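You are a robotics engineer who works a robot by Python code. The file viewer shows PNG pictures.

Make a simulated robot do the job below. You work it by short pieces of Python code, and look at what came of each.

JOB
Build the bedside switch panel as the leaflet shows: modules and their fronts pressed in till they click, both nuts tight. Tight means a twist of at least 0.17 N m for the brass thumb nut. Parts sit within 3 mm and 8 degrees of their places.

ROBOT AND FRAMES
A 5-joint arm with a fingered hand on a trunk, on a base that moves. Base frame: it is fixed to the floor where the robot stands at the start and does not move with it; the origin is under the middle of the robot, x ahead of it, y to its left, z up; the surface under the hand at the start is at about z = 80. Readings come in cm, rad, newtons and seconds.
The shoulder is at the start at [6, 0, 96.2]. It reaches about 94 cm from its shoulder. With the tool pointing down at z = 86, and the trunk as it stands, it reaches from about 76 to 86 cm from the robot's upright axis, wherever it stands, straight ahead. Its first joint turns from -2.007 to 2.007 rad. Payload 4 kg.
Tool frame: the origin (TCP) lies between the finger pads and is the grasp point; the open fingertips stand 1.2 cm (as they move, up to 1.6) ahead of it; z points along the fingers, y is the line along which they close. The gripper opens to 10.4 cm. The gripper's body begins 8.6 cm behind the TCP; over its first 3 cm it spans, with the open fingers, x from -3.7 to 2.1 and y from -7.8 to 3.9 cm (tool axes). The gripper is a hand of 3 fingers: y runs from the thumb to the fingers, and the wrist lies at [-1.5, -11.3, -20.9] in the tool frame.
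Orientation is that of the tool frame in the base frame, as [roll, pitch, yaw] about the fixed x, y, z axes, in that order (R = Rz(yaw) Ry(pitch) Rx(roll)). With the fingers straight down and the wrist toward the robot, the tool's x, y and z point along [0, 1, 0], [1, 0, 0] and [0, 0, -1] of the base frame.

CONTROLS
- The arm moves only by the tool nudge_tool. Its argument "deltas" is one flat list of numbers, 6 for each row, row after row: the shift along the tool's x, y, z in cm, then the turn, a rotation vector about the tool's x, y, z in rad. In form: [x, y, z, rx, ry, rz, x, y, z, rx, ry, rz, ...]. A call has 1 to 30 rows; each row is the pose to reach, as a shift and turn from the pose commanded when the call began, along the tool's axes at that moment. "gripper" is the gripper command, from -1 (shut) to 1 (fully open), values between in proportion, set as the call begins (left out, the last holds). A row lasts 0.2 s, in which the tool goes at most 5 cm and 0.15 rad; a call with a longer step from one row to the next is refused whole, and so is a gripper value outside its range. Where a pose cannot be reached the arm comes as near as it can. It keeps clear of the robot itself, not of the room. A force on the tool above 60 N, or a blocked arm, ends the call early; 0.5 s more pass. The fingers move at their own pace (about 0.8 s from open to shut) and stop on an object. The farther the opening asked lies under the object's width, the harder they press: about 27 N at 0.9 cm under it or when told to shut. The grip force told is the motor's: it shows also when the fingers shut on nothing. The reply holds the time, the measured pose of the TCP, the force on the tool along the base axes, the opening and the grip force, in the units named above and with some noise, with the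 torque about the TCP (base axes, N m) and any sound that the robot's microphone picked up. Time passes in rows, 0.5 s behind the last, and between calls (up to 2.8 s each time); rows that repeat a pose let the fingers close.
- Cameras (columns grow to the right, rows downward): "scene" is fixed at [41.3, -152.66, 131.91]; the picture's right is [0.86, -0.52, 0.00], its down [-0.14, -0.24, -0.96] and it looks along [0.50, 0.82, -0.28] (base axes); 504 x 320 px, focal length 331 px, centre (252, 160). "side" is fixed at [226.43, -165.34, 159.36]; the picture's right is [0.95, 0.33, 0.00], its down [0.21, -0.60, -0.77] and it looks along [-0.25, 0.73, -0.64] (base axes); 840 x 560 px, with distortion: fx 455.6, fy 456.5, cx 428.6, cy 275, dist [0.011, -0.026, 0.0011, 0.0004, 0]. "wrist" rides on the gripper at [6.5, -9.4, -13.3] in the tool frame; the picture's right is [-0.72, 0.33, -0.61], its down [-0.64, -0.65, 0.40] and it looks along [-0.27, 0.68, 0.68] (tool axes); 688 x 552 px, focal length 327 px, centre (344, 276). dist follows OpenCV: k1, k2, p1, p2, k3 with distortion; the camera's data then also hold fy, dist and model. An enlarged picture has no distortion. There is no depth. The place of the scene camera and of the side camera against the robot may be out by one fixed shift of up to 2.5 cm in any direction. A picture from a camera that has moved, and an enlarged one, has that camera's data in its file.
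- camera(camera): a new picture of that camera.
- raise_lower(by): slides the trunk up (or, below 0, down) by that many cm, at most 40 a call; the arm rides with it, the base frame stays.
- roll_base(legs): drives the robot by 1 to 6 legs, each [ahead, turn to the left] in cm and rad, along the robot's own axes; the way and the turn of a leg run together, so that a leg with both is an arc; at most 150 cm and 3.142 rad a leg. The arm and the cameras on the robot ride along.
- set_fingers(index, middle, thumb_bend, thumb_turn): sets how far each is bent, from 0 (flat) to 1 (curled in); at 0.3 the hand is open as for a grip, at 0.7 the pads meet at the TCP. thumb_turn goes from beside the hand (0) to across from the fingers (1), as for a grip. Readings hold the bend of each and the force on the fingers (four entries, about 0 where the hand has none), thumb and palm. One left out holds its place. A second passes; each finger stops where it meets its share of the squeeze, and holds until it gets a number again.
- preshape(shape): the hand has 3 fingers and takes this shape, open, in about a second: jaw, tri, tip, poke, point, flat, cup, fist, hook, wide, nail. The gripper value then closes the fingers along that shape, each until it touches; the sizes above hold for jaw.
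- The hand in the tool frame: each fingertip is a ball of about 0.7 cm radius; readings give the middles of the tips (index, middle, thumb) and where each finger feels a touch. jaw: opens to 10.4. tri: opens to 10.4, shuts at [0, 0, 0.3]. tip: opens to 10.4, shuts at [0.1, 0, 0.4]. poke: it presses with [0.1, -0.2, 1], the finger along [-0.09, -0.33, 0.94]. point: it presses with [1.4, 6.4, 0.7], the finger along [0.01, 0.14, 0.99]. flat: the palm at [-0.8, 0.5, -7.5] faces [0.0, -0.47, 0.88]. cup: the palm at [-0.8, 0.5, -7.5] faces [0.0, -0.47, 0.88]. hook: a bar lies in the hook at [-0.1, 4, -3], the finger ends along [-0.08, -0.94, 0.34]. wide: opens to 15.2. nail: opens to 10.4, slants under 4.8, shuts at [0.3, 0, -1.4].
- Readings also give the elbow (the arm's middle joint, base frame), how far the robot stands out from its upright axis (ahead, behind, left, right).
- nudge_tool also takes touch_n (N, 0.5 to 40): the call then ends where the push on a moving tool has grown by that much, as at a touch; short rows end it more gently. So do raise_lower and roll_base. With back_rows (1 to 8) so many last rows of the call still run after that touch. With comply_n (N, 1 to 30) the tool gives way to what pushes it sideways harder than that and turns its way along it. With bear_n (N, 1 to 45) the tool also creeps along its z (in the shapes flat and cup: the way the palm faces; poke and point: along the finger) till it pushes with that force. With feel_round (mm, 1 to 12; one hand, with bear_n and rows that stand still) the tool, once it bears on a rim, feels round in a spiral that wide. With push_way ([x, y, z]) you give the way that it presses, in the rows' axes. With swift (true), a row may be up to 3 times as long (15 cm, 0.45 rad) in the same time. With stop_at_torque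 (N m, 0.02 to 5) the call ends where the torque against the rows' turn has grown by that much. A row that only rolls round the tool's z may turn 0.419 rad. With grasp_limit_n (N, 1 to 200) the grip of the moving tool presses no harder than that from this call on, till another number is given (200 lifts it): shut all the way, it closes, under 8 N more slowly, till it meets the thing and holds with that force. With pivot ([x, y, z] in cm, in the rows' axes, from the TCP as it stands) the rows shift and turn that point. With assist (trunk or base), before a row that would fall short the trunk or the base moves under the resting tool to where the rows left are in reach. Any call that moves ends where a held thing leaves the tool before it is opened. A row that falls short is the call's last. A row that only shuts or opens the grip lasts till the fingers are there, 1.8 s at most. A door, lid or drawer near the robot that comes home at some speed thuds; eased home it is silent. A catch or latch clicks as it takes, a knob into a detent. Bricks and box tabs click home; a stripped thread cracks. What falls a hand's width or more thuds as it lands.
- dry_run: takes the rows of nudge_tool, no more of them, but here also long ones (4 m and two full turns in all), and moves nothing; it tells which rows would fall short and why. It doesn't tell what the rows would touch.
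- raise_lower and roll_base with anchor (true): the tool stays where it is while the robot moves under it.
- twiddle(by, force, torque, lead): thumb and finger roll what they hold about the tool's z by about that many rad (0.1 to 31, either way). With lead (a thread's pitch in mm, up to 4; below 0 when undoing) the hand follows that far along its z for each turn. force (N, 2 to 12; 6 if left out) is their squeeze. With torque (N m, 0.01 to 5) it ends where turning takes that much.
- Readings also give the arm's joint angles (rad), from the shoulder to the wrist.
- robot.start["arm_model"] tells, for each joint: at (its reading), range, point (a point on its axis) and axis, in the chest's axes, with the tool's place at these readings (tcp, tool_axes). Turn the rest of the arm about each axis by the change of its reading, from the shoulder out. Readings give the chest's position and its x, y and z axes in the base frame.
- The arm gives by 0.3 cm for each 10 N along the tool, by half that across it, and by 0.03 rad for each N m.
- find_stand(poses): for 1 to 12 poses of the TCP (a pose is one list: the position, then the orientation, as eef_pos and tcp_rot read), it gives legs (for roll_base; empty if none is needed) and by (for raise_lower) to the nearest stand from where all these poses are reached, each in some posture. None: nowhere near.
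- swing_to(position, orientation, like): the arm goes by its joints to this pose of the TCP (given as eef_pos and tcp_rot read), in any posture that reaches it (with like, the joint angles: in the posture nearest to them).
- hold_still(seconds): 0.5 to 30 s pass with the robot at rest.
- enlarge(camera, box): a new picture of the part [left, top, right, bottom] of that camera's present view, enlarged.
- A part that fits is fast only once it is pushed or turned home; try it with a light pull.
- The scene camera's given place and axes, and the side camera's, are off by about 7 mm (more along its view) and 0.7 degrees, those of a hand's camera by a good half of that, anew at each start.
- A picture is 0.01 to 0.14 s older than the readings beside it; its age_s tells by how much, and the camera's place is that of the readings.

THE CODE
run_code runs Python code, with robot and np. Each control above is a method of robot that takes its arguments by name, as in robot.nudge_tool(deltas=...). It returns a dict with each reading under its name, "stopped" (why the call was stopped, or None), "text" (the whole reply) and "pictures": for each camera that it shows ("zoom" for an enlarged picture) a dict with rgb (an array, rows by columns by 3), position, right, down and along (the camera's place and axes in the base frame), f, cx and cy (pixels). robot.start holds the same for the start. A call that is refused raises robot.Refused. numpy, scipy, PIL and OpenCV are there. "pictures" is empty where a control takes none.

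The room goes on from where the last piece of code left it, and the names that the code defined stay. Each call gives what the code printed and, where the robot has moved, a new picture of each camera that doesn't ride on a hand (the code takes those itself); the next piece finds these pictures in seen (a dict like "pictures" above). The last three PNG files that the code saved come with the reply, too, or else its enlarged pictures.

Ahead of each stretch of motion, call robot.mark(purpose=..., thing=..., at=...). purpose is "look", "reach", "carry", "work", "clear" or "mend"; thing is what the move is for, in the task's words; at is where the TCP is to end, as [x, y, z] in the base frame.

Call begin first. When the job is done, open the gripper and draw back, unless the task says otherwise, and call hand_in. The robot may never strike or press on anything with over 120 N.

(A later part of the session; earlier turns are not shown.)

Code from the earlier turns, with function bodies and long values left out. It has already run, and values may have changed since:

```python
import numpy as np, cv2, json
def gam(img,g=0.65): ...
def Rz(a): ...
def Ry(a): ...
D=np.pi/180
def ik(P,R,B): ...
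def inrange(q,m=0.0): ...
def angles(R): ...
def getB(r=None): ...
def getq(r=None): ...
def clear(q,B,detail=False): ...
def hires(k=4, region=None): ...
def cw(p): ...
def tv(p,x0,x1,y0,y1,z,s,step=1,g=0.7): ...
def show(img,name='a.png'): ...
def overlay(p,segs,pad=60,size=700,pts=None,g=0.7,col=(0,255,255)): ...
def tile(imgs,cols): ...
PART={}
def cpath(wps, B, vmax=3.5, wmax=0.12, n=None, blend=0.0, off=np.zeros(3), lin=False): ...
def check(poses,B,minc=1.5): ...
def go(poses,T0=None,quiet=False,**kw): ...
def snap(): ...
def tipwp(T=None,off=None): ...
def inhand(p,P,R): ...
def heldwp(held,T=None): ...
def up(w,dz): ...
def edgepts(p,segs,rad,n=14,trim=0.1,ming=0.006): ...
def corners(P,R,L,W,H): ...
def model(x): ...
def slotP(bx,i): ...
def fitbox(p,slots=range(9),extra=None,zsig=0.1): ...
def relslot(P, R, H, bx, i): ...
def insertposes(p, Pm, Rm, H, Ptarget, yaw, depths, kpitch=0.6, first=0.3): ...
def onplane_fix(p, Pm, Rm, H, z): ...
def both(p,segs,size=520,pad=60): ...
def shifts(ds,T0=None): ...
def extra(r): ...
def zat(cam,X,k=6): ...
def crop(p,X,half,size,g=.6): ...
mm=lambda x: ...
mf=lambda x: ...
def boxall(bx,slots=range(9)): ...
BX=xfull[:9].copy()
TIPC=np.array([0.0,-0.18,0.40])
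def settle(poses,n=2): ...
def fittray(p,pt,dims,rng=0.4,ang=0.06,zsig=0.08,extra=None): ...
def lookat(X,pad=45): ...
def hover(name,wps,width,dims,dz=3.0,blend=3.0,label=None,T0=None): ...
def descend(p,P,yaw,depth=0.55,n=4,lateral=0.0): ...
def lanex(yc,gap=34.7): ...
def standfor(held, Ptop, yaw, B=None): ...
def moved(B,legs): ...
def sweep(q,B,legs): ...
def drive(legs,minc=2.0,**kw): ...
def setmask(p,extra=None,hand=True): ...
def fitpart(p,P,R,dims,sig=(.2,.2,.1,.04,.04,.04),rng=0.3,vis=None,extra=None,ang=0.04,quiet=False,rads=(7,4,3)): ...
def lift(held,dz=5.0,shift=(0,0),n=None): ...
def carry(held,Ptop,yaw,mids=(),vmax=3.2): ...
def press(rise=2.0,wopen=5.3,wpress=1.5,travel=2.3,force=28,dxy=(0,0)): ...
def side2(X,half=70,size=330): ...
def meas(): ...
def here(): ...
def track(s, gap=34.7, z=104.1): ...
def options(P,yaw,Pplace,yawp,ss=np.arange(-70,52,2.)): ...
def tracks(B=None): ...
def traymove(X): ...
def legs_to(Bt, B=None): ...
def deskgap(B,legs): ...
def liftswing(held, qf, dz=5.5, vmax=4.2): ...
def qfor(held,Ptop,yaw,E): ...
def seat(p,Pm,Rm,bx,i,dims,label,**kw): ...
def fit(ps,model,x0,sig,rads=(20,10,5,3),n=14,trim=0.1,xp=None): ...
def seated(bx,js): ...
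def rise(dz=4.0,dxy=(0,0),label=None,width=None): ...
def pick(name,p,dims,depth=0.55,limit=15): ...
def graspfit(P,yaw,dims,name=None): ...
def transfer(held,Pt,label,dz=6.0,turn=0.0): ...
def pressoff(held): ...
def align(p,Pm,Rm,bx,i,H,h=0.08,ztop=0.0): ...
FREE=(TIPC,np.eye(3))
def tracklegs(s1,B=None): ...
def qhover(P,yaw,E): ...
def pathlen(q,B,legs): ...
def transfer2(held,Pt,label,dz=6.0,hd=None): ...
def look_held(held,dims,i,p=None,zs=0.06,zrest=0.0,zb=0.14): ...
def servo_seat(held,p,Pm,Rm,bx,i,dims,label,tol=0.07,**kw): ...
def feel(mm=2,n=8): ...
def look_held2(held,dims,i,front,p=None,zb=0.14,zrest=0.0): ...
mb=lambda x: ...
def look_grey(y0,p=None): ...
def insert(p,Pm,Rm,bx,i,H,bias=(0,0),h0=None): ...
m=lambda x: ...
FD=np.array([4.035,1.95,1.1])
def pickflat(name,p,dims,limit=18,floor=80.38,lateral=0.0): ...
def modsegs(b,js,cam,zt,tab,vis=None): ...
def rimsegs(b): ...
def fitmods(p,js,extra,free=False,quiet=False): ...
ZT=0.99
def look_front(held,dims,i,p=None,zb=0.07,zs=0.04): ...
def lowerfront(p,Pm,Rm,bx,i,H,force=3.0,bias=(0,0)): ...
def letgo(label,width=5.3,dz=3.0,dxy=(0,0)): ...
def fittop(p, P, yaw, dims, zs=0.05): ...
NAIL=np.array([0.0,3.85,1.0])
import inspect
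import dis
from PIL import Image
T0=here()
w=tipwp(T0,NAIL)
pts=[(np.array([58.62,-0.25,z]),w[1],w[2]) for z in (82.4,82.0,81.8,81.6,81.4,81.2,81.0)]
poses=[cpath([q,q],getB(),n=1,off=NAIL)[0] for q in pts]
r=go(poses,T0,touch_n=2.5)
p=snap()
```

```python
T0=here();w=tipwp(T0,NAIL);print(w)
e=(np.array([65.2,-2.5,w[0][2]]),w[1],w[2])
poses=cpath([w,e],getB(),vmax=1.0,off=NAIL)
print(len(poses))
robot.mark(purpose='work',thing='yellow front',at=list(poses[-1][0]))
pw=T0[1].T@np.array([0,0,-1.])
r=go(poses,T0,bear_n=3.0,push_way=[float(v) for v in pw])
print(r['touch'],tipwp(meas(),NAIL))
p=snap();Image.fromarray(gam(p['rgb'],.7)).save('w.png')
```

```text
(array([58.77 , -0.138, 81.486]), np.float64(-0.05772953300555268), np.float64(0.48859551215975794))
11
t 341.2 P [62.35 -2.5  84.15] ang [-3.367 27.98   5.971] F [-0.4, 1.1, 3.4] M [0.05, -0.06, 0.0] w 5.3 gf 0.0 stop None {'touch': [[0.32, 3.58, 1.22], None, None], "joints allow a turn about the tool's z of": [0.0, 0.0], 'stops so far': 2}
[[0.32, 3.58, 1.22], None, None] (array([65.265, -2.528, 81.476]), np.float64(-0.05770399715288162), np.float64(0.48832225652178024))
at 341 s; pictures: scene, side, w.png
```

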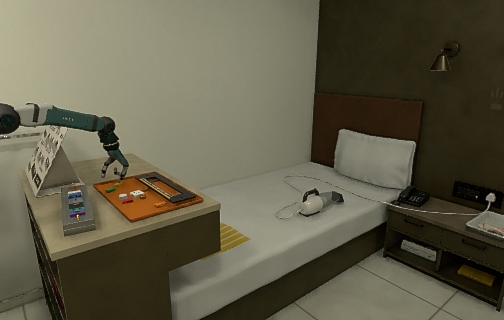

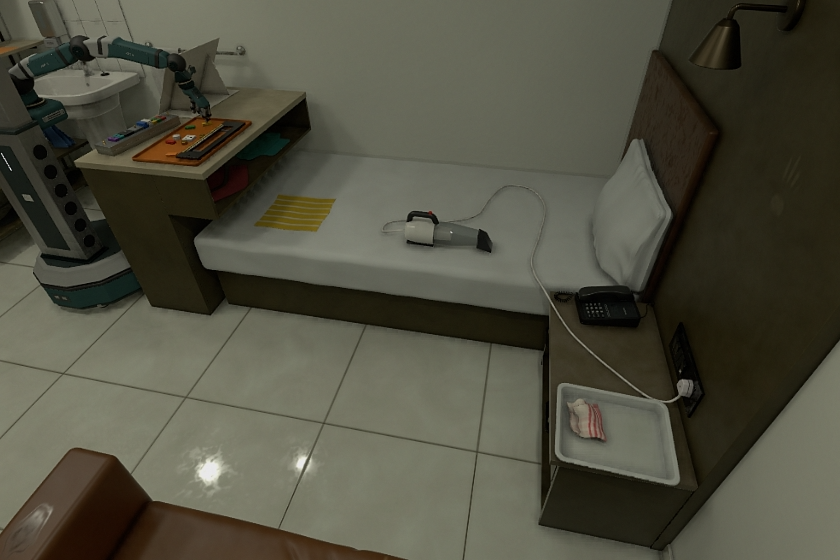

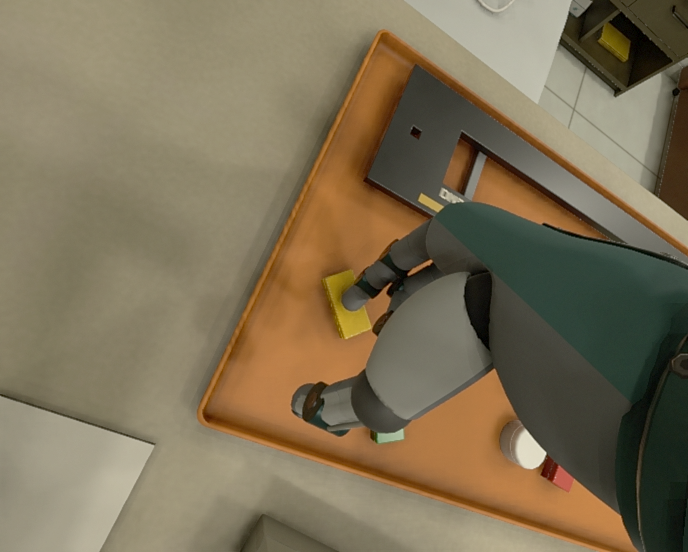

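```python
pt=PART['fyellow'];pt['p']=np.array([65.0,-2.7,81.5])
p=lookat(corners(pt['p'],Rz(pt['yaw']),*FD))
sg=fittray(p,pt,FD,rng=0.5,ang=0.12)
print(pt, D(pt['yaw']) if callable(D) else pt['yaw']*D)
print(type(sg))
```

```text
part [64.884 -2.672 81.453] rpy [ 0.004  0.002 51.098] 0.9 130 117 0.29
{'p': array([65. , -2.7, 81.5]), 'yaw': np.float64(0.8769881754981612), 'L': 4, 'W': 1.9} 0.015306331163500775
<class 'tuple'>
at 341 s; pictures: 892_zoom.png, 893_zoom.png
```

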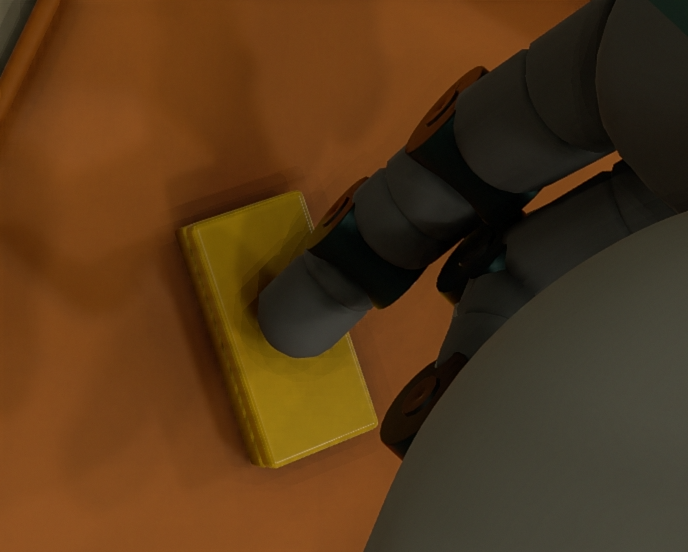

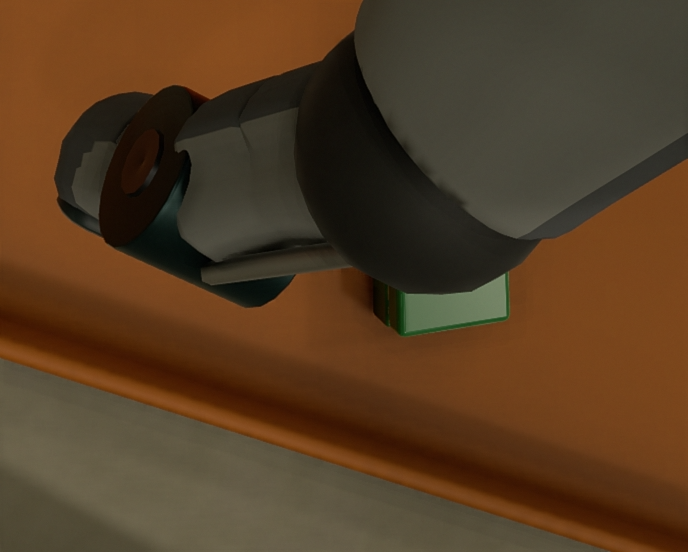

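```python
print(sg[0],type(sg[1]),len(sg))
pt.update(sg[0]);print(pt)
for yw in (51,40,30,20,10):
    print('yaw',yw)
    for o in options(pt['p'],yw*D,slotP(BX,2)+[0,0,2.1],BX[3]): print('   ',o)
print(getB(), getq())
```

```text
[64.884 -2.672 81.453] <class 'numpy.float64'> 3
Traceback (most recent call last):
  File "code112", line 2, in <module>
    pt.update(sg[0]);print(pt)
    ~~~~~~~~~^^^^^^^
TypeError: cannot convert dictionary update sequence element #0 to a sequence
at 341 s; pictures: none, as the robot has not moved
```

```python
pt['p']=sg[0].copy();pt['yaw']=float(sg[1]);pt['p'][2]=81.5
for yw in (51,40,30,20,10):
    print('yaw',yw)
    for o in options(pt['p'],yw*D,slotP(BX,2)+[0,0,2.1],BX[3]): print('   ',o)
print(getB(), getq())
```

```text
yaw 51
    (-70, 23, 109, 0.76, 12.3, 7, 72, 14.1)
    (-68, 22, 110, 0.66, 12.0, 9, 73, 13.7)
    (-66, 20, 112, 0.52, 11.7, 10, 74, 13.4)
    (-6, -9, 68, 0.35, 5.1, 44, 111, 6.4)
    (-4, -10, 66, 0.61, 4.9, 45, 112, 6.2)
    (-2, -11, 63, 0.76, 4.7, 47, 113, 6.0)
    (0, -11, 61, 0.89, 4.6, 48, 114, 5.8)
    (2, -12, 62, 0.97, 4.4, 49, 115, 5.6)
    (4, -14, 64, 1.05, 4.2, 51, 116, 5.3)
    (6, -15, 65, 1.11, 4.0, 52, 118, 5.1)
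    (8, -16, 66, 1.18, 3.9, 54, 119, 4.8)
    (10, -17, 68, 1.23, 3.7, 55, 120, 4.6)
    (12, -18, 69, 1.28, 3.5, 57, 122, 4.3)
    (14, -20, 70, 1.33, 3.3, 59, 123, 4.0)
    (16, -21, 72, 1.38, 3.1, 61, 124, 3.7)
    (18, -22, 73, 1.42, 3.0, 63, 126, 3.4)
    (20, -24, 75, 1.46, 2.8, 65, 127, 3.1)
yaw 40
    (-4, -2, 66, 0.57, 4.7, 35, 101, 8.1)
    (-2, -2, 64, 0.73, 4.5, 36, 102, 7.9)
    (0, -3, 62, 0.85, 4.3, 37, 104, 7.7)
    (2, -4, 63, 0.94, 4.1, 38, 105, 7.4)
    (4, -5, 64, 1.01, 4.0, 40, 106, 7.2)
    (6, -6, 66, 1.07, 3.8, 41, 107, 7.0)
    (8, -7, 67, 1.13, 3.6, 42, 109, 6.7)
    (10, -8, 68, 1.18, 3.4, 44, 110, 6.5)
    (12, -9, 70, 1.23, 3.2, 45, 111, 6.3)
    (14, -11, 71, 1.27, 3.1, 47, 113, 6.0)
    (16, -12, 73, 1.31, 2.9, 48, 114, 5.7)
    (18, -13, 74, 1.35, 2.7, 50, 116, 5.5)
    (20, -14, 76, 1.39, 2.6, 52, 117, 5.2)
    (22, -15, 77, 1.42, 2.4, 53, 119, 4.9)
    (24, -17, 78, 1.45, 2.3, 55, 120, 4.6)
    (26, -18, 80, 1.47, 2.2, 57, 122, 4.3)
    (28, -20, 82, 1.5, 2.1, 59, 123, 4.0)
    (30, -21, 83, 1.52, 2.0, 61, 125, 3.7)
    (32, -23, 85, 1.54, 1.9, 63, 126, 3.4)
yaw 30
    (-6, 6, 69, 0.46, 5.0, 25, 91, 10.0)
    (-4, 6, 67, 0.64, 4.8, 26, 92, 9.8)
    (-2, 5, 65, 0.77, 4.7, 27, 93, 9.6)
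    (0, 4, 63, 0.88, 4.5, 28, 94, 9.4)
    (2, 3, 64, 0.95, 4.3, 30, 95, 9.1)
    (4, 2, 65, 1.02, 4.1, 31, 97, 8.9)
    (6, 1, 66, 1.07, 4.0, 32, 98, 8.7)
    (8, 0, 68, 1.13, 3.8, 33, 99, 8.4)
    (10, -1, 69, 1.17, 3.6, 34, 101, 8.2)
    (12, -2, 70, 1.22, 3.4, 36, 102, 7.9)
    (14, -3, 72, 1.26, 3.3, 37, 104, 7.7)
    (16, -4, 73, 1.29, 3.1, 39, 105, 7.4)
    (18, -5, 75, 1.32, 3.0, 40, 106, 7.2)
    (20, -7, 76, 1.35, 2.9, 41, 108, 6.9)
    (22, -8, 78, 1.38, 2.8, 43, 109, 6.6)
    (24, -9, 79, 1.41, 2.7, 45, 111, 6.4)
    (26, -10, 81, 1.43, 2.6, 46, 112, 6.1)
    (28, -11, 82, 1.45, 2.5, 48, 114, 5.8)
    (30, -13, 84, 1.47, 2.5, 50, 115, 5.5)
    (32, -14, 85, 1.48, 2.5, 51, 117, 5.2)
    (34, -15, 87, 1.5, 2.3, 53, 119, 4.9)
    (36, -17, 88, 1.51, 1.7, 55, 120, 4.6)
    (38, -18, 90, 1.52, 1.1, 57, 122, 4.3)
    (40, -20, 92, 1.53, 0.6, 59, 123, 4.0)
    (42, -21, 93, 1.53, -0.0, 61, 125, 3.7)
    (44, -23, 95, 1.54, -0.7, 63, 126, 3.3)
yaw 20
    (-8, 15, 72, 0.5, 5.7, 15, 80, 12.2)
    (-6, 14, 69, 0.64, 5.5, 16, 81, 11.9)
    (-4, 13, 67, 0.75, 5.3, 18, 82, 11.7)
    (-2, 12, 65, 0.86, 5.1, 19, 84, 11.4)
    (0, 11, 63, 0.95, 4.9, 20, 85, 11.2)
    (2, 10, 64, 1.01, 4.7, 21, 86, 10.9)
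    (4, 9, 66, 1.07, 4.5, 22, 87, 10.7)
    (6, 8, 67, 1.11, 4.4, 23, 89, 10.4)
    (8, 7, 68, 1.16, 4.2, 24, 90, 10.2)
    (10, 6, 70, 1.2, 4.0, 26, 91, 9.9)
    (12, 5, 71, 1.24, 3.9, 27, 93, 9.6)
    (14, 4, 72, 1.27, 3.7, 28, 94, 9.4)
    (16, 3, 74, 1.3, 3.6, 30, 96, 9.1)
    (18, 2, 75, 1.33, 3.5, 31, 97, 8.8)
    (20, 0, 77, 1.36, 3.4, 32, 99, 8.6)
    (22, -1, 78, 1.38, 3.3, 34, 100, 8.3)
    (24, -2, 80, 1.4, 3.3, 35, 102, 8.0)
    (26, -3, 81, 1.42, 3.2, 37, 103, 7.8)
    (28, -4, 83, 1.43, 3.2, 38, 105, 7.5)
    (30, -5, 85, 1.44, 3.2, 40, 106, 7.2)
    (32, -7, 86, 1.46, 3.2, 41, 108, 6.9)
    (34, -8, 88, 1.46, 3.0, 43, 109, 6.6)
    (36, -9, 89, 1.47, 2.4, 45, 111, 6.4)
    (38, -10, 91, 1.48, 1.8, 46, 112, 6.1)
    (40, -12, 92, 1.48, 1.2, 48, 114, 5.8)
    (42, -13, 94, 1.48, 0.7, 50, 116, 5.5)
    (44, -14, 95, 1.48, 0.1, 52, 117, 5.2)
    (46, -15, 97, 1.48, -0.5, 53, 119, 4.9)
    (48, -17, 99, 1.47, -1.1, 55, 120, 4.6)
    (50, -18, 100, 1.46, -1.7, 57, 122, 4.3)
yaw 10
    (-6, 23, 70, 0.83, 6.2, 7, 72, 14.1)
    (-4, 22, 68, 0.91, 6.0, 8, 73, 13.8)
    (-2, 21, 66, 0.98, 5.7, 10, 74, 13.5)
    (0, 20, 64, 1.06, 5.5, 11, 75, 13.2)
    (2, 18, 65, 1.11, 5.3, 12, 77, 12.9)
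    (4, 17, 66, 1.15, 5.1, 13, 78, 12.7)
    (6, 16, 67, 1.19, 4.9, 14, 79, 12.4)
    (8, 15, 69, 1.23, 4.7, 16, 81, 12.1)
    (10, 14, 70, 1.26, 4.5, 17, 82, 11.8)
    (12, 12, 72, 1.29, 4.4, 18, 83, 11.5)
    (14, 11, 73, 1.32, 4.2, 20, 85, 11.2)
    (16, 10, 75, 1.34, 4.1, 21, 86, 10.9)
    (18, 9, 76, 1.37, 4.0, 22, 88, 10.6)
    (20, 8, 78, 1.39, 3.9, 24, 89, 10.3)
    (22, 6, 79, 1.4, 3.9, 25, 91, 10.0)
    (24, 5, 81, 1.42, 3.8, 27, 92, 9.7)
    (26, 4, 82, 1.43, 3.8, 28, 94, 9.4)
    (28, 3, 84, 1.44, 3.8, 29, 95, 9.2)
    (30, 2, 85, 1.45, 3.8, 31, 97, 8.9)
    (32, 1, 87, 1.46, 3.8, 32, 98, 8.6)
    (34, -1, 88, 1.46, 3.6, 34, 100, 8.3)
    (36, -2, 90, 1.46, 3.0, 35, 102, 8.0)
    (38, -3, 91, 1.46, 2.5, 37, 103, 7.7)
    (40, -4, 93, 1.46, 1.9, 38, 105, 7.5)
    (42, -5, 95, 1.46, 1.3, 40, 106, 7.2)
    (44, -7, 96, 1.45, 0.7, 41, 108, 6.9)
    (46, -8, 98, 1.44, 0.2, 43, 109, 6.6)
    (48, -9, 99, 1.43, -0.4, 45, 111, 6.3)
    (50, -10, 101, 1.42, -1.0, 46, 112, 6.1)
[  1.16  -39.77  104.05    1.698] [1.274 1.138 0.74  1.084 0.538]
at 341 s; pictures: none, as the robot has not moved
```

```python
T0=here();w=tipwp(T0,NAIL);print(w)
e=(np.array([66.8,-4.5,w[0][2]]),w[1]-27*D,w[2]-3*D)
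poses=cpath([w,e],getB(),n=9,off=NAIL)
for X,R in poses[::2]:
    q=ik(X,R,getB()) if True else None
    print(X,np.array(angles(R))/D,X+R@[0,-3.5,1.0],q,inrange(q,0.01),clear(q,getB()))
print(check(poses,getB()))
```

```text
(array([65.248, -2.544, 81.385]), np.float64(-0.058556815357657756), np.float64(0.4900320701595726))
[62.361 -2.497 84.069] [-4.169 27.986  6.178] [58.821 -2.131 84.834] [1.275 1.138 0.743 1.079 0.554] True 8.319914549310226
[62.69  -2.655 84.031] [-10.105  27.327   8.324] [59.207 -1.887 84.759] [1.283 1.098 0.825 1.01  0.669] True 8.736803022694927
[63.235 -2.909 83.965] [-19.199  26.316  12.838] [59.937 -1.525 84.643] [1.293 1.032 0.966 0.878 0.858] True 9.252202325318748
[63.737 -3.158 83.891] [-27.197  25.428  19.067] [60.714 -1.237 84.541] [1.302 0.962 1.123 0.708 1.046] True 9.541703411847541
[63.933 -3.268 83.852] [-30.355  25.077  22.695] [61.055 -1.136 84.5  ] [1.305 0.93  1.202 0.613 1.131] True 9.619390131595974
8.319914549310226
at 341 s; pictures: none, as the robot has not moved
```

```python
robot.mark(purpose='work',thing='yellow front',at=list(poses[-1][0]))
pw=T0[1].T@np.array([0,0,-1.])
r=go(poses,T0,bear_n=3.0,push_way=[float(v) for v in pw])
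print(r['touch'],tipwp(meas(),NAIL))
p=snap();Image.fromarray(gam(p['rgb'],.7)).save('w.png')
```

```text
t 343.3 P [63.84 -3.2  84.12] ang [-30.189  24.895  22.532] F [-0.2, -0.6, 1.7] M [-0.02, -0.06, 0.0] w 5.4 gf 0.0 stop None {'touch': [[-0.46, 3.62, 1.01], None, None], "joints allow a turn about the tool's z of": [0.0, 0.0], 'stops so far': 2}
[[-0.46, 3.62, 1.01], None, None] (array([66.789, -4.465, 81.603]), np.float64(-0.5275763238066088), np.float64(0.4350654047093396))
at 343 s; pictures: scene, side, w.png
```

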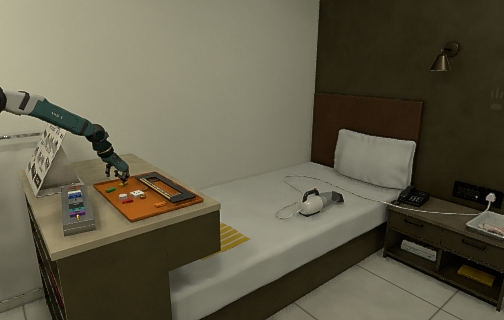

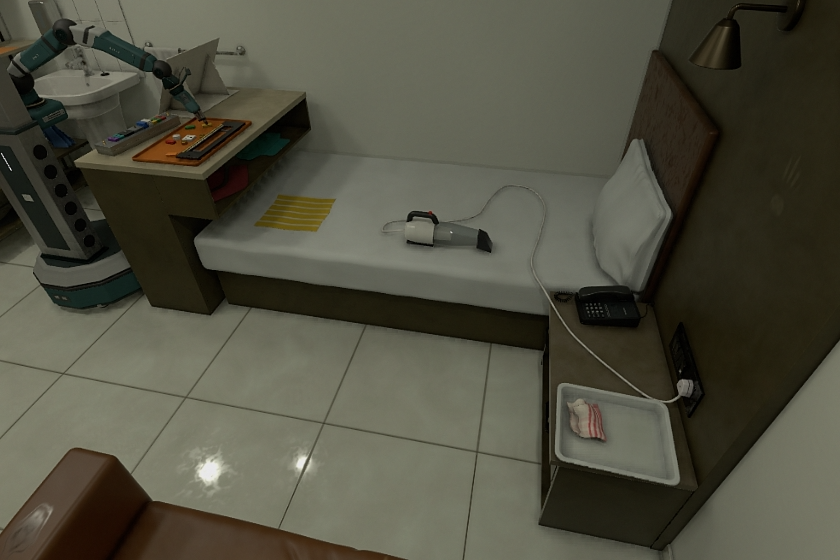

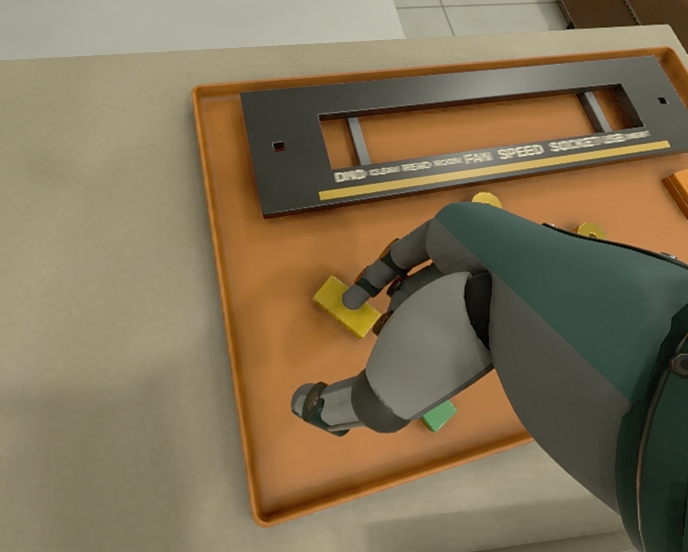

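```python
pc=hires(3)
PCOV=pc
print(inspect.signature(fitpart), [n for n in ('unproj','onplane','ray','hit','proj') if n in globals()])
im=tv(pc,58,88,-40,6,81.5,20,2)
show(im)
```

```text
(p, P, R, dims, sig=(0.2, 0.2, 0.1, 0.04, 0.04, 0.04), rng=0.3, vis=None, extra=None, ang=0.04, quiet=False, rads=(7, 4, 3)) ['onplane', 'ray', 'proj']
at 343 s; pictures: a.png
```

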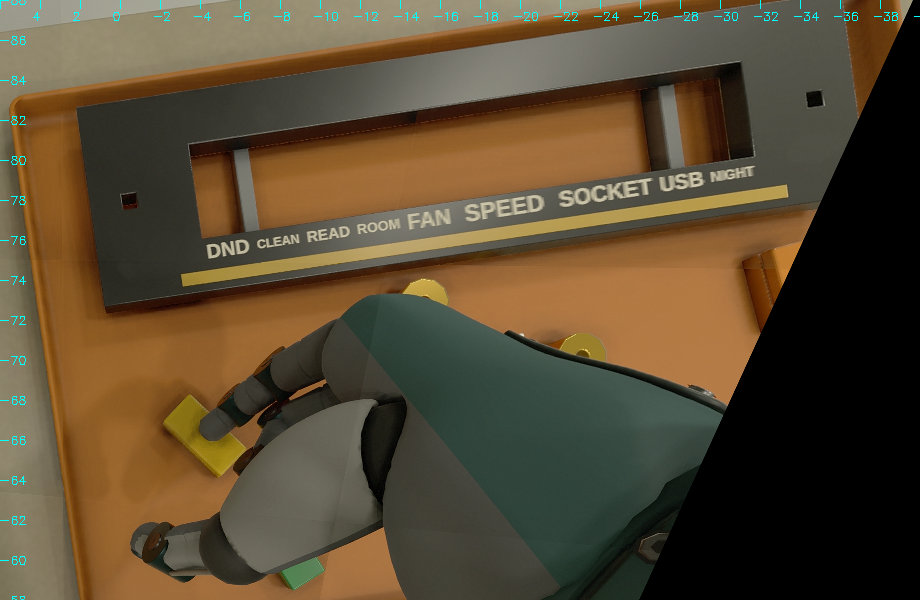

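```python
pt=PART['fyellow'];pt['p']=np.array([66.3,-4.4,81.5]);pt['yaw']=45*D
P_,y_,sg=fittray(pc,pt,FD,rng=0.5,ang=0.12)
show(overlay(cw(pc),sg,50,500))
pt['p']=P_.copy();pt['p'][2]=81.5;pt['yaw']=float(y_)
u=np.array([np.cos(y_),np.sin(y_),0]);n=np.array([-u[1],u[0],0])
T0=here();w=tipwp(T0,NAIL);print(w)
c=pt['p']*[1,1,0]
a=c+1.35*u+(0.97+0.75)*n
g1,th1=-12*D,20*D
wps=[w,(w[0]+[0,0,1.0],w[1]+2*D,w[2]),(a+[0,0,82.6],g1-3*D,th1),(a+[0,0,80.8],g1,th1)]
p1=cpath(wps,getB(),vmax=1.6,blend=0.6,off=NAIL)
dirn=-(Rz(-12*D)@n)
b=a+dirn*(0.75+1.05)
p2=cpath([wps[-1],(b+[0,0,80.8],g1,th1)],getB(),n=5,off=NAIL)
for X,R in p1+p2: print(X+R@NAIL,np.array(angles(R))/D,(X+R@[0,-3.5,1.0])[2].round(1),(X+R@[-2,3,-1.2])[2].round(1),X+R@[0,3.3,0.4])
print(check(p1+p2,getB()))
```

```text
part [66.256 -4.18  81.566] rpy [-0.002 -0.001 46.411] 0.95 115 94 0.4
(array([66.789, -4.465, 81.603]), np.float64(-0.5275763238066088), np.float64(0.4350654047093396))
[66.789 -4.465 81.788] [-29.858  24.927  22.483] 84.9 83.3 [66.445 -4.532 82.523]
[66.786 -4.456 82.313] [-28.756  24.908  21.345] 85.4 83.9 [66.45  -4.52  83.052]
[66.683 -4.16  82.603] [-26.578  24.313  20.562] 85.6 84.2 [66.348 -4.228 83.341]
[66.506 -3.647 82.602] [-23.808  23.281  20.153] 85.5 84.2 [66.164 -3.722 83.337]
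[66.309 -3.079 82.601] [-20.738  22.137  19.62 ] 85.4 84.2 [65.96  -3.162 83.332]
[66.112 -2.51  82.601] [-17.667  20.994  19.012] 85.2 84.2 [65.757 -2.602 83.327]
[65.953 -2.052 82.424] [-14.9    20.072  18.252] 84.9 84.1 [65.595 -2.151 83.148]
[65.941 -2.016 81.575] [-13.292  20.     17.187] 84.1 83.3 [65.588 -2.115 82.302]
[65.941 -2.016 80.999] [-12.331  20.     16.527] 83.5 82.7 [65.592 -2.115 81.727]
[65.941 -2.016 80.8  ] [-12.     20.     16.305] 83.3 82.5 [65.593 -2.115 81.529]
[66.038 -2.158 80.8  ] [-12.     20.     16.217] 83.3 82.6 [65.69  -2.256 81.529]
[66.292 -2.53  80.8  ] [-12.     20.     15.989] 83.3 82.6 [65.945 -2.625 81.53 ]
[66.607 -2.988 80.8  ] [-12.     20.     15.711] 83.3 82.6 [66.26  -3.081 81.531]
[66.861 -3.36  80.8  ] [-12.    20.    15.49] 83.3 82.6 [66.515 -3.45  81.531]
[66.958 -3.501 80.8  ] [-12.     20.     15.407] 83.3 82.6 [66.613 -3.591 81.532]
7.696889395864126
at 343 s; pictures: a.png
```

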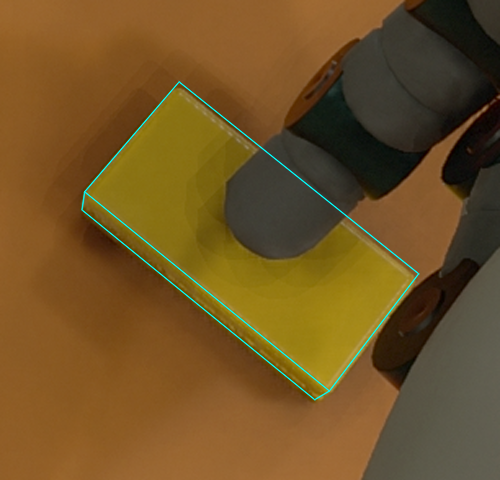

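```python
a=c+1.7*u+(0.97+1.0)*n
wps=[w,(w[0]+[0,0,1.0],w[1]+2*D,w[2]),(a+[0,0,82.6],g1-3*D,th1),(a+[0,0,80.8],g1,th1)]
p1=cpath(wps,getB(),vmax=1.6,blend=0.6,off=NAIL)
b=a+dirn*(0.45+1.3)
p2=cpath([wps[-1],(b+[0,0,80.8],g1,th1)],getB(),n=5,off=NAIL)
robot.mark(purpose='work',thing='yellow front',at=list(p2[-1][0]))
r=go(p1+p2,T0,touch_n=5)
print(r['touch'],tipwp(meas(),NAIL))
p=lookat(corners(pt['p'],Rz(pt['yaw']),*FD),70)
show(tv(p,61,72,-10,1,81.5,50,1))
```

```text
t 347.2 P [63.76 -2.59 82.8 ] ang [-12.234  19.942  15.81 ] F [0.1, -0.4, -0.5] M [0.01, 0.02, -0.01] w 5.4 gf 0.0 stop None {"joints allow a turn about the tool's z of": [0.0, 0.0], 'stops so far': 2}
Traceback (most recent call last):
  File "code118", line 8, in <module>
    print(r['touch'],tipwp(meas(),NAIL))
          ~^^^^^^^^^
KeyError: 'touch'
at 347 s; pictures: scene, side
```

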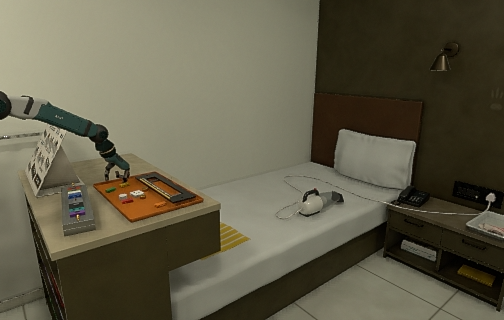

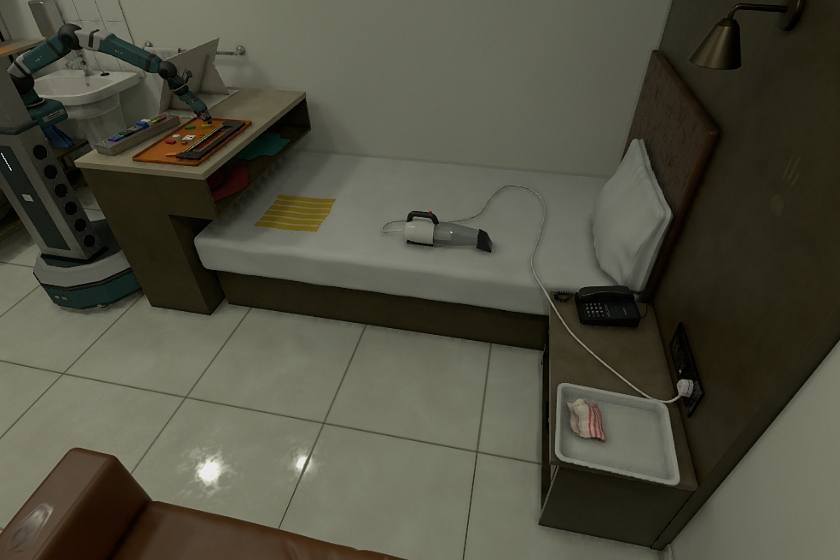

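```python
p=lookat(corners(pt['p'],Rz(pt['yaw']),*FD),70)
show(tv(p,61,72,-10,1,81.5,50,1))
```

```text
at 347 s; pictures: a.png
```

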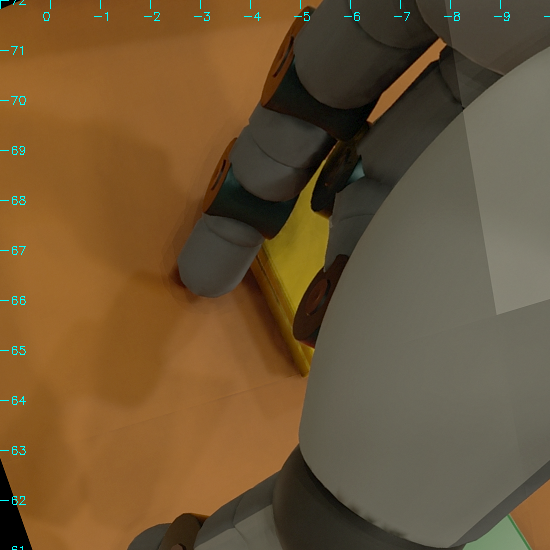

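```python
import io,contextlib
def dd(f):
    out=[];line=None
    for i in dis.get_instructions(f):
        if i.opname in('RESUME','PUSH_NULL','POP_TOP','CACHE','NOT_TAKEN','COPY','SWAP'):continue
        out.append(i.argrepr if i.opname.startswith('LOAD') else ('='+i.argrepr if i.opname.startswith('STORE') else (i.argrepr if i.opname=='BINARY_OP' else i.opname[:8].lower()+(str(i.arg) if i.arg is not None and 'JUMP' not in i.opname else ''))))
    print(f.__name__,' '.join(out).replace(' + NULL','').replace('NULL + ',''));print()
for n in ['hover','pickflat','descend','graspfit','carry','lift']: dd(globals()[n])
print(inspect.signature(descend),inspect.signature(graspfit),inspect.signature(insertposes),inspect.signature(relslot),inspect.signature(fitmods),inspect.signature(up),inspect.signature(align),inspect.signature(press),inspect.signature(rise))
```

```text
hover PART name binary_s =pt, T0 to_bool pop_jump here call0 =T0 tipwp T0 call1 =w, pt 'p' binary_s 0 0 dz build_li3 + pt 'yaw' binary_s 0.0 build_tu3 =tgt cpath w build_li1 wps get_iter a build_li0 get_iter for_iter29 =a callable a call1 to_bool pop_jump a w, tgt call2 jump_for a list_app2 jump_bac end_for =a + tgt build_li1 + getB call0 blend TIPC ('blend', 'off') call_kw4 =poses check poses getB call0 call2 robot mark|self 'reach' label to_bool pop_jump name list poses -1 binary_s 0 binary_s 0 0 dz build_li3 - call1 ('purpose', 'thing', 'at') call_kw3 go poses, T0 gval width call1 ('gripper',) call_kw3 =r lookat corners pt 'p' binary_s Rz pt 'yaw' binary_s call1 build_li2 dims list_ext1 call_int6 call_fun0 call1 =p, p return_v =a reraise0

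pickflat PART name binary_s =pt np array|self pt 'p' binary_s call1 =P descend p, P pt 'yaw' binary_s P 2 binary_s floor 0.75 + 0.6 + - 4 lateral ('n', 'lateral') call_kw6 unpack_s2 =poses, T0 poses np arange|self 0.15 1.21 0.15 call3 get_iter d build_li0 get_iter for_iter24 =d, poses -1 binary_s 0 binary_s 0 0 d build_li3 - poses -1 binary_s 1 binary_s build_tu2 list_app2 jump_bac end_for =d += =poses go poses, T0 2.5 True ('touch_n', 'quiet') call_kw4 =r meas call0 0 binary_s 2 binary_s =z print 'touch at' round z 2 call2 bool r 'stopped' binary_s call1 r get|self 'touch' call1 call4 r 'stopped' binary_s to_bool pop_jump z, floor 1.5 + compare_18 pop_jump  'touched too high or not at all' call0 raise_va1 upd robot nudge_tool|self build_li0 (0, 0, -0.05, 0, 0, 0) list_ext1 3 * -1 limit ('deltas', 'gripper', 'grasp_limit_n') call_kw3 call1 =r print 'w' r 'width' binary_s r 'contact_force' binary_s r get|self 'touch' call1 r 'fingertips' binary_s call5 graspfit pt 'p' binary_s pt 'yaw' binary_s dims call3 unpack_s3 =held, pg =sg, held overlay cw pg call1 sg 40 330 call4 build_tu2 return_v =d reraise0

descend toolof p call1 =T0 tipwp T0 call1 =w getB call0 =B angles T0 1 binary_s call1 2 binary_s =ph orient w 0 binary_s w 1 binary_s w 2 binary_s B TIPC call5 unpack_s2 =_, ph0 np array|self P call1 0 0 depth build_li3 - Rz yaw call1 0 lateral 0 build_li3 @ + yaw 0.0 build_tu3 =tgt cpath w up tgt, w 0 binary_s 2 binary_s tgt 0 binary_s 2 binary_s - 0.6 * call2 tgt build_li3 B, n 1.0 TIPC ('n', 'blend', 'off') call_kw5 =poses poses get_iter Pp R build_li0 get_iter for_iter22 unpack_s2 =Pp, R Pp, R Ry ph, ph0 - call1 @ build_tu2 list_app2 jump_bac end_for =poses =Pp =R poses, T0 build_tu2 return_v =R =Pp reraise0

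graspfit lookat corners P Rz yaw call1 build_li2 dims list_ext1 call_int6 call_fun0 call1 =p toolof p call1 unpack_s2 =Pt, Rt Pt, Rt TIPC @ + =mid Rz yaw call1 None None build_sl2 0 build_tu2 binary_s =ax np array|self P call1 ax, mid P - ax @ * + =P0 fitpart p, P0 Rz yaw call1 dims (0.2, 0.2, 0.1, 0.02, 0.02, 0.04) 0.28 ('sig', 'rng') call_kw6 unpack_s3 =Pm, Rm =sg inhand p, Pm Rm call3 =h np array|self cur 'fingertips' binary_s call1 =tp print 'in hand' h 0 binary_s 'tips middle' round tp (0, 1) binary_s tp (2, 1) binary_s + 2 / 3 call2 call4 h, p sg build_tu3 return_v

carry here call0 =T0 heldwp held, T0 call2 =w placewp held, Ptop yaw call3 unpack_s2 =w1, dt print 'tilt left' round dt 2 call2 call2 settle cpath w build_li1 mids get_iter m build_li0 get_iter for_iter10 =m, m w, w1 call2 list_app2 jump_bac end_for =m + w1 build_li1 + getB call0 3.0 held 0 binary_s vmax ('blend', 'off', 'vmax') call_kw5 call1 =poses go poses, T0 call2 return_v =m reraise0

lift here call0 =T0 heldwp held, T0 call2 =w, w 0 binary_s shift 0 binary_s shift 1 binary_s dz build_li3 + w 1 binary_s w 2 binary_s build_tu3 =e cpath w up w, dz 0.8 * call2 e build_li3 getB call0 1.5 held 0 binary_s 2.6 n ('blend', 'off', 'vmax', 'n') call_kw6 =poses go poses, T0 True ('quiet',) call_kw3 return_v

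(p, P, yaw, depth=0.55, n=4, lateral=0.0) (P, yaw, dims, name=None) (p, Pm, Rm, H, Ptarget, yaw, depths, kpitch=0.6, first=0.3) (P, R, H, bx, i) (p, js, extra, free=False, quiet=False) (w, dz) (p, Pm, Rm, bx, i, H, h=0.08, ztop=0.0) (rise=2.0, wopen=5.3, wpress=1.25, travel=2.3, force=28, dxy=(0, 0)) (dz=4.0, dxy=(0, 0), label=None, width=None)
at 347 s; pictures: none, as the robot has not moved
```

```python
pt['p']=np.array([66.8,-5.3,81.5]);pt['yaw']=24*D
p=hover('fyellow',[lambda w,t:up(w,2.2)],5.3,FD,dz=3.2,blend=1.5,label='yellow front')
P_,y_,sg=fittray(p,pt,FD,rng=0.6,ang=0.15)
show(overlay(cw(p),sg,60,500))
```

```text
t 349.9 P [66.96 -5.32 85.16] ang [24.242  0.206 -1.604] F [0.9, -0.3, 0.1] M [-0.02, 0.0, -0.03] w 5.4 gf 0.2 stop None {"joints allow a turn about the tool's z of": [0.0, 0.0], 'stops so far': 2}
part [66.748 -5.368 81.418] rpy [-0.002 -0.008 25.608] 0.91 155 137 0.59
at 350 s; pictures: scene, side, a.png
```

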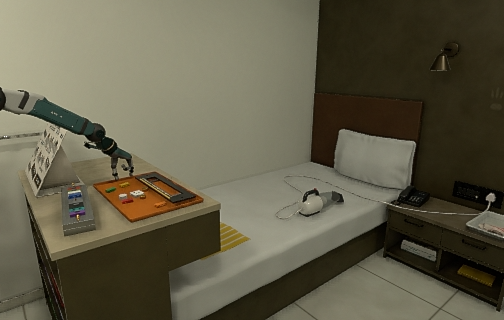

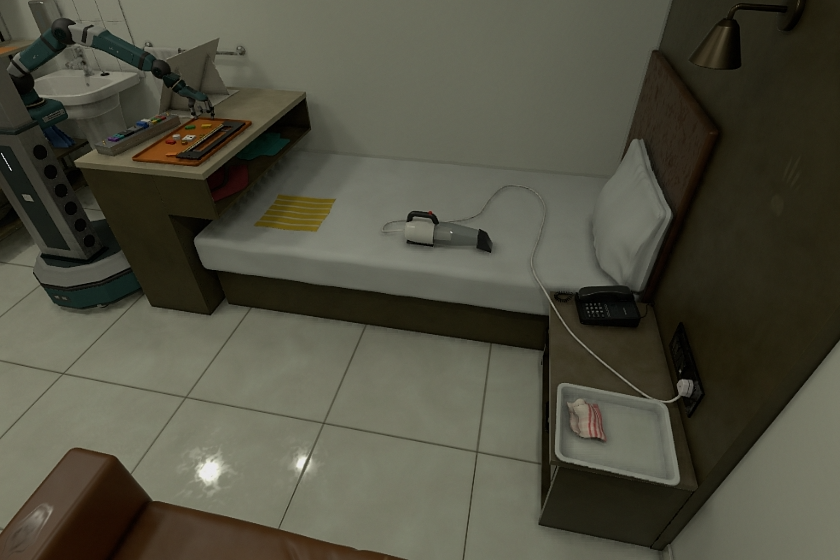

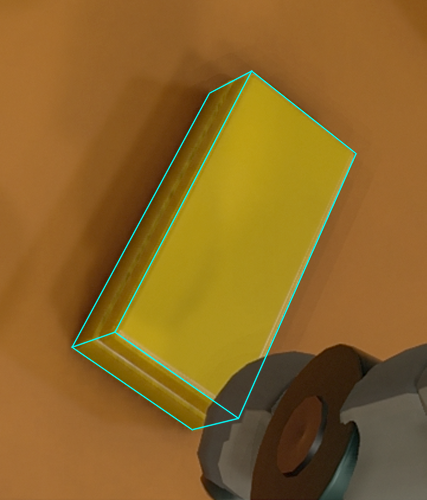

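```python
pt['p']=P_.copy();pt['yaw']=float(y_)
held,im=pickflat('fyellow',p,FD)
show(im)
```

```text
touch at 81.62 True [[0.3, 3.75, 1.21], None, None]
w 3.47 [0.2, 0.3, 0.0] [[0.03, 1.89, 0.43], None, [-0.04, -2.21, 0.31]] [[-0.01, 2.31, 0.46], [-0.82, -0.48, -5.62], [0.08, -2.69, 0.3]]
part [66.769 -5.338 81.493] rpy [ 0.333 -1.205 25.647] 0.74 121 103 0.47
in hand [-0.103 -0.252  0.196] tips middle -0.19
at 355 s; pictures: scene, side, a.png
```

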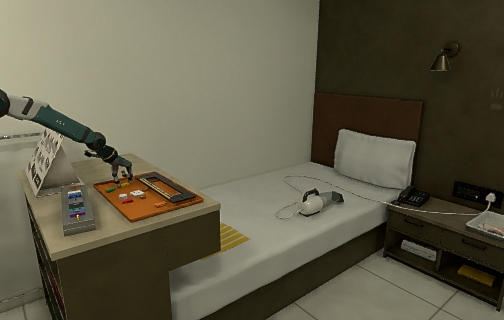

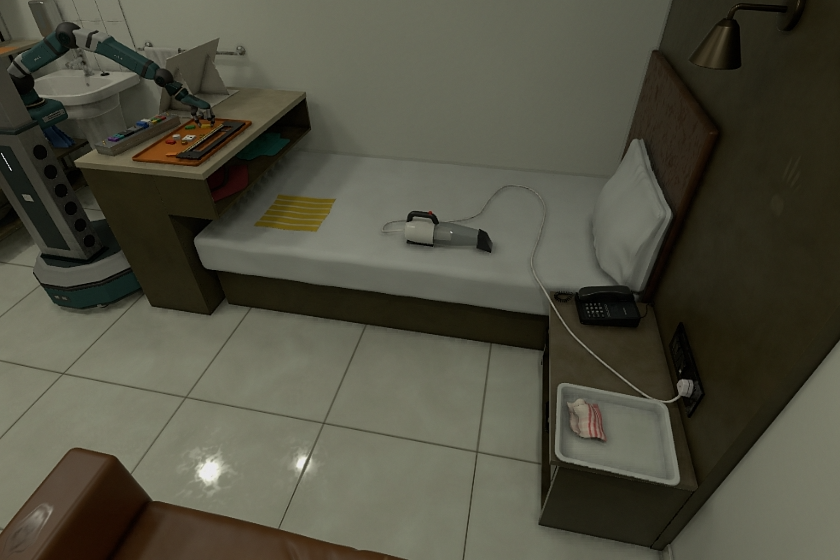

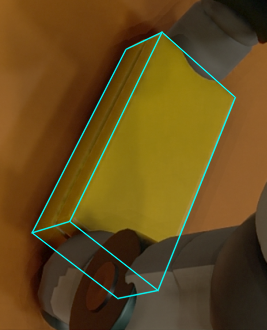

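```python
Pt=slotP(BX,2)+[0,0,ZT+0.5+FD[2]+0.3]
transfer2(held,Pt,'yellow front')
p,Pm,Rm,bx,im=look_front(held,FD,2)
show(im)
```

```text
legs [[21.698  0.   ]] gap 35.1 qf [ 1.81   0.292  2.148  0.078 -0.095]
base [ -1.57 -18.36] 97.53 planned [ -1.6   -18.238] 97.31 off lane -0.19 stop None None
tilt left 0.1
t 361.6 P [ 47.01 -15.73  86.8 ] ang [-2.004  1.579 -2.465] F [-0.3, 0.6, 0.1] M [0.01, 0.01, -0.02] w 3.5 gf 18.1 stop None {'mean force': [0.55, 0.16, 0.05], 'touch': [[-0.06, 1.91, 0.39], None, [-0.03, -2.15, 0.27]], "joints allow a turn about the tool's z of": [0.0, 0.0], 'stops so far': 2}
mods [ 46.98  -10.785  83.917] -1.71  0.73 609 494 0.64
part [ 46.913 -15.93   86.677] rpy [ 0.402  0.271 -1.782] 0.73 122 102 0.37
in hand [-0.117 -0.244  0.202] tips [-0.01  2.31  0.46] [ 0.08 -2.69  0.3 ]
bottom against slot [ 0.04  -0.107  0.74 ] rpy [ 0.402  0.271 -0.076]
at 362 s; pictures: scene, side, a.png
```

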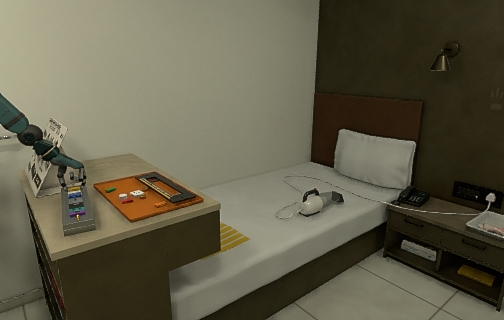

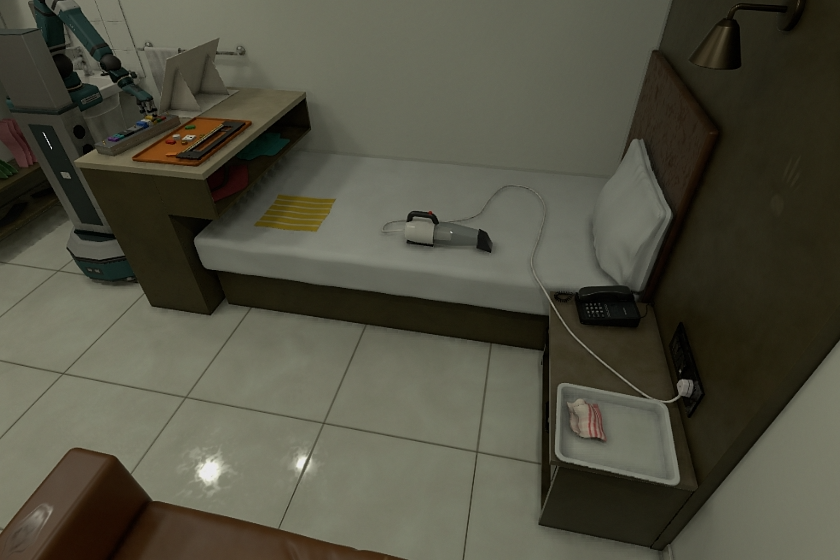

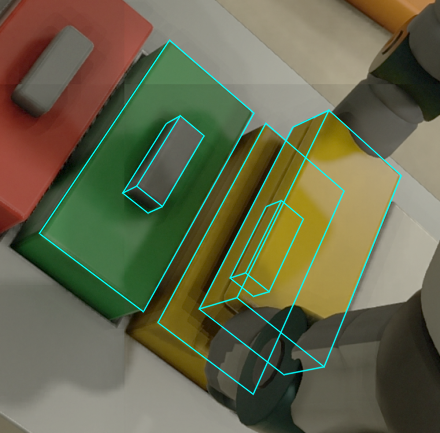

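```python
robot.mark(purpose='work',thing='yellow front',at=list(slotP(bx,2)+[0,0,ZT+FD[2]+0.12]))
r=lowerfront(p,Pm,Rm,bx,2,FD[2],force=4.0)
print(r['text'][-400:]);print(meas()[0])
```

```text
stopped False [-0.6, -1.0, 2.5] snap
, 2.173, 0.0, -0.016, -0.072]
elbow: [12.94, -14.04, 134.45]
joints allow a turn about the tool's z of: [0.0, 0.0]
trunk travel left (down, up): [-55.4, 43.6]
robot x, y, heading: [-1.63, -18.38, 1.703]
stands out: [28.6, 28.6, 32.6, 53.6]
chest position: [-1.7, -18.32, 104.13]
chest axes: [[-0.1309, 0.9914, 0.0001], [-0.9914, -0.1309, -0.0001], [-0.0001, -0.0001, 1.0]]
heard: snap
stops so far: 2
[ 46.983 -15.601  86.175]
at 364 s; pictures: scene, side
```

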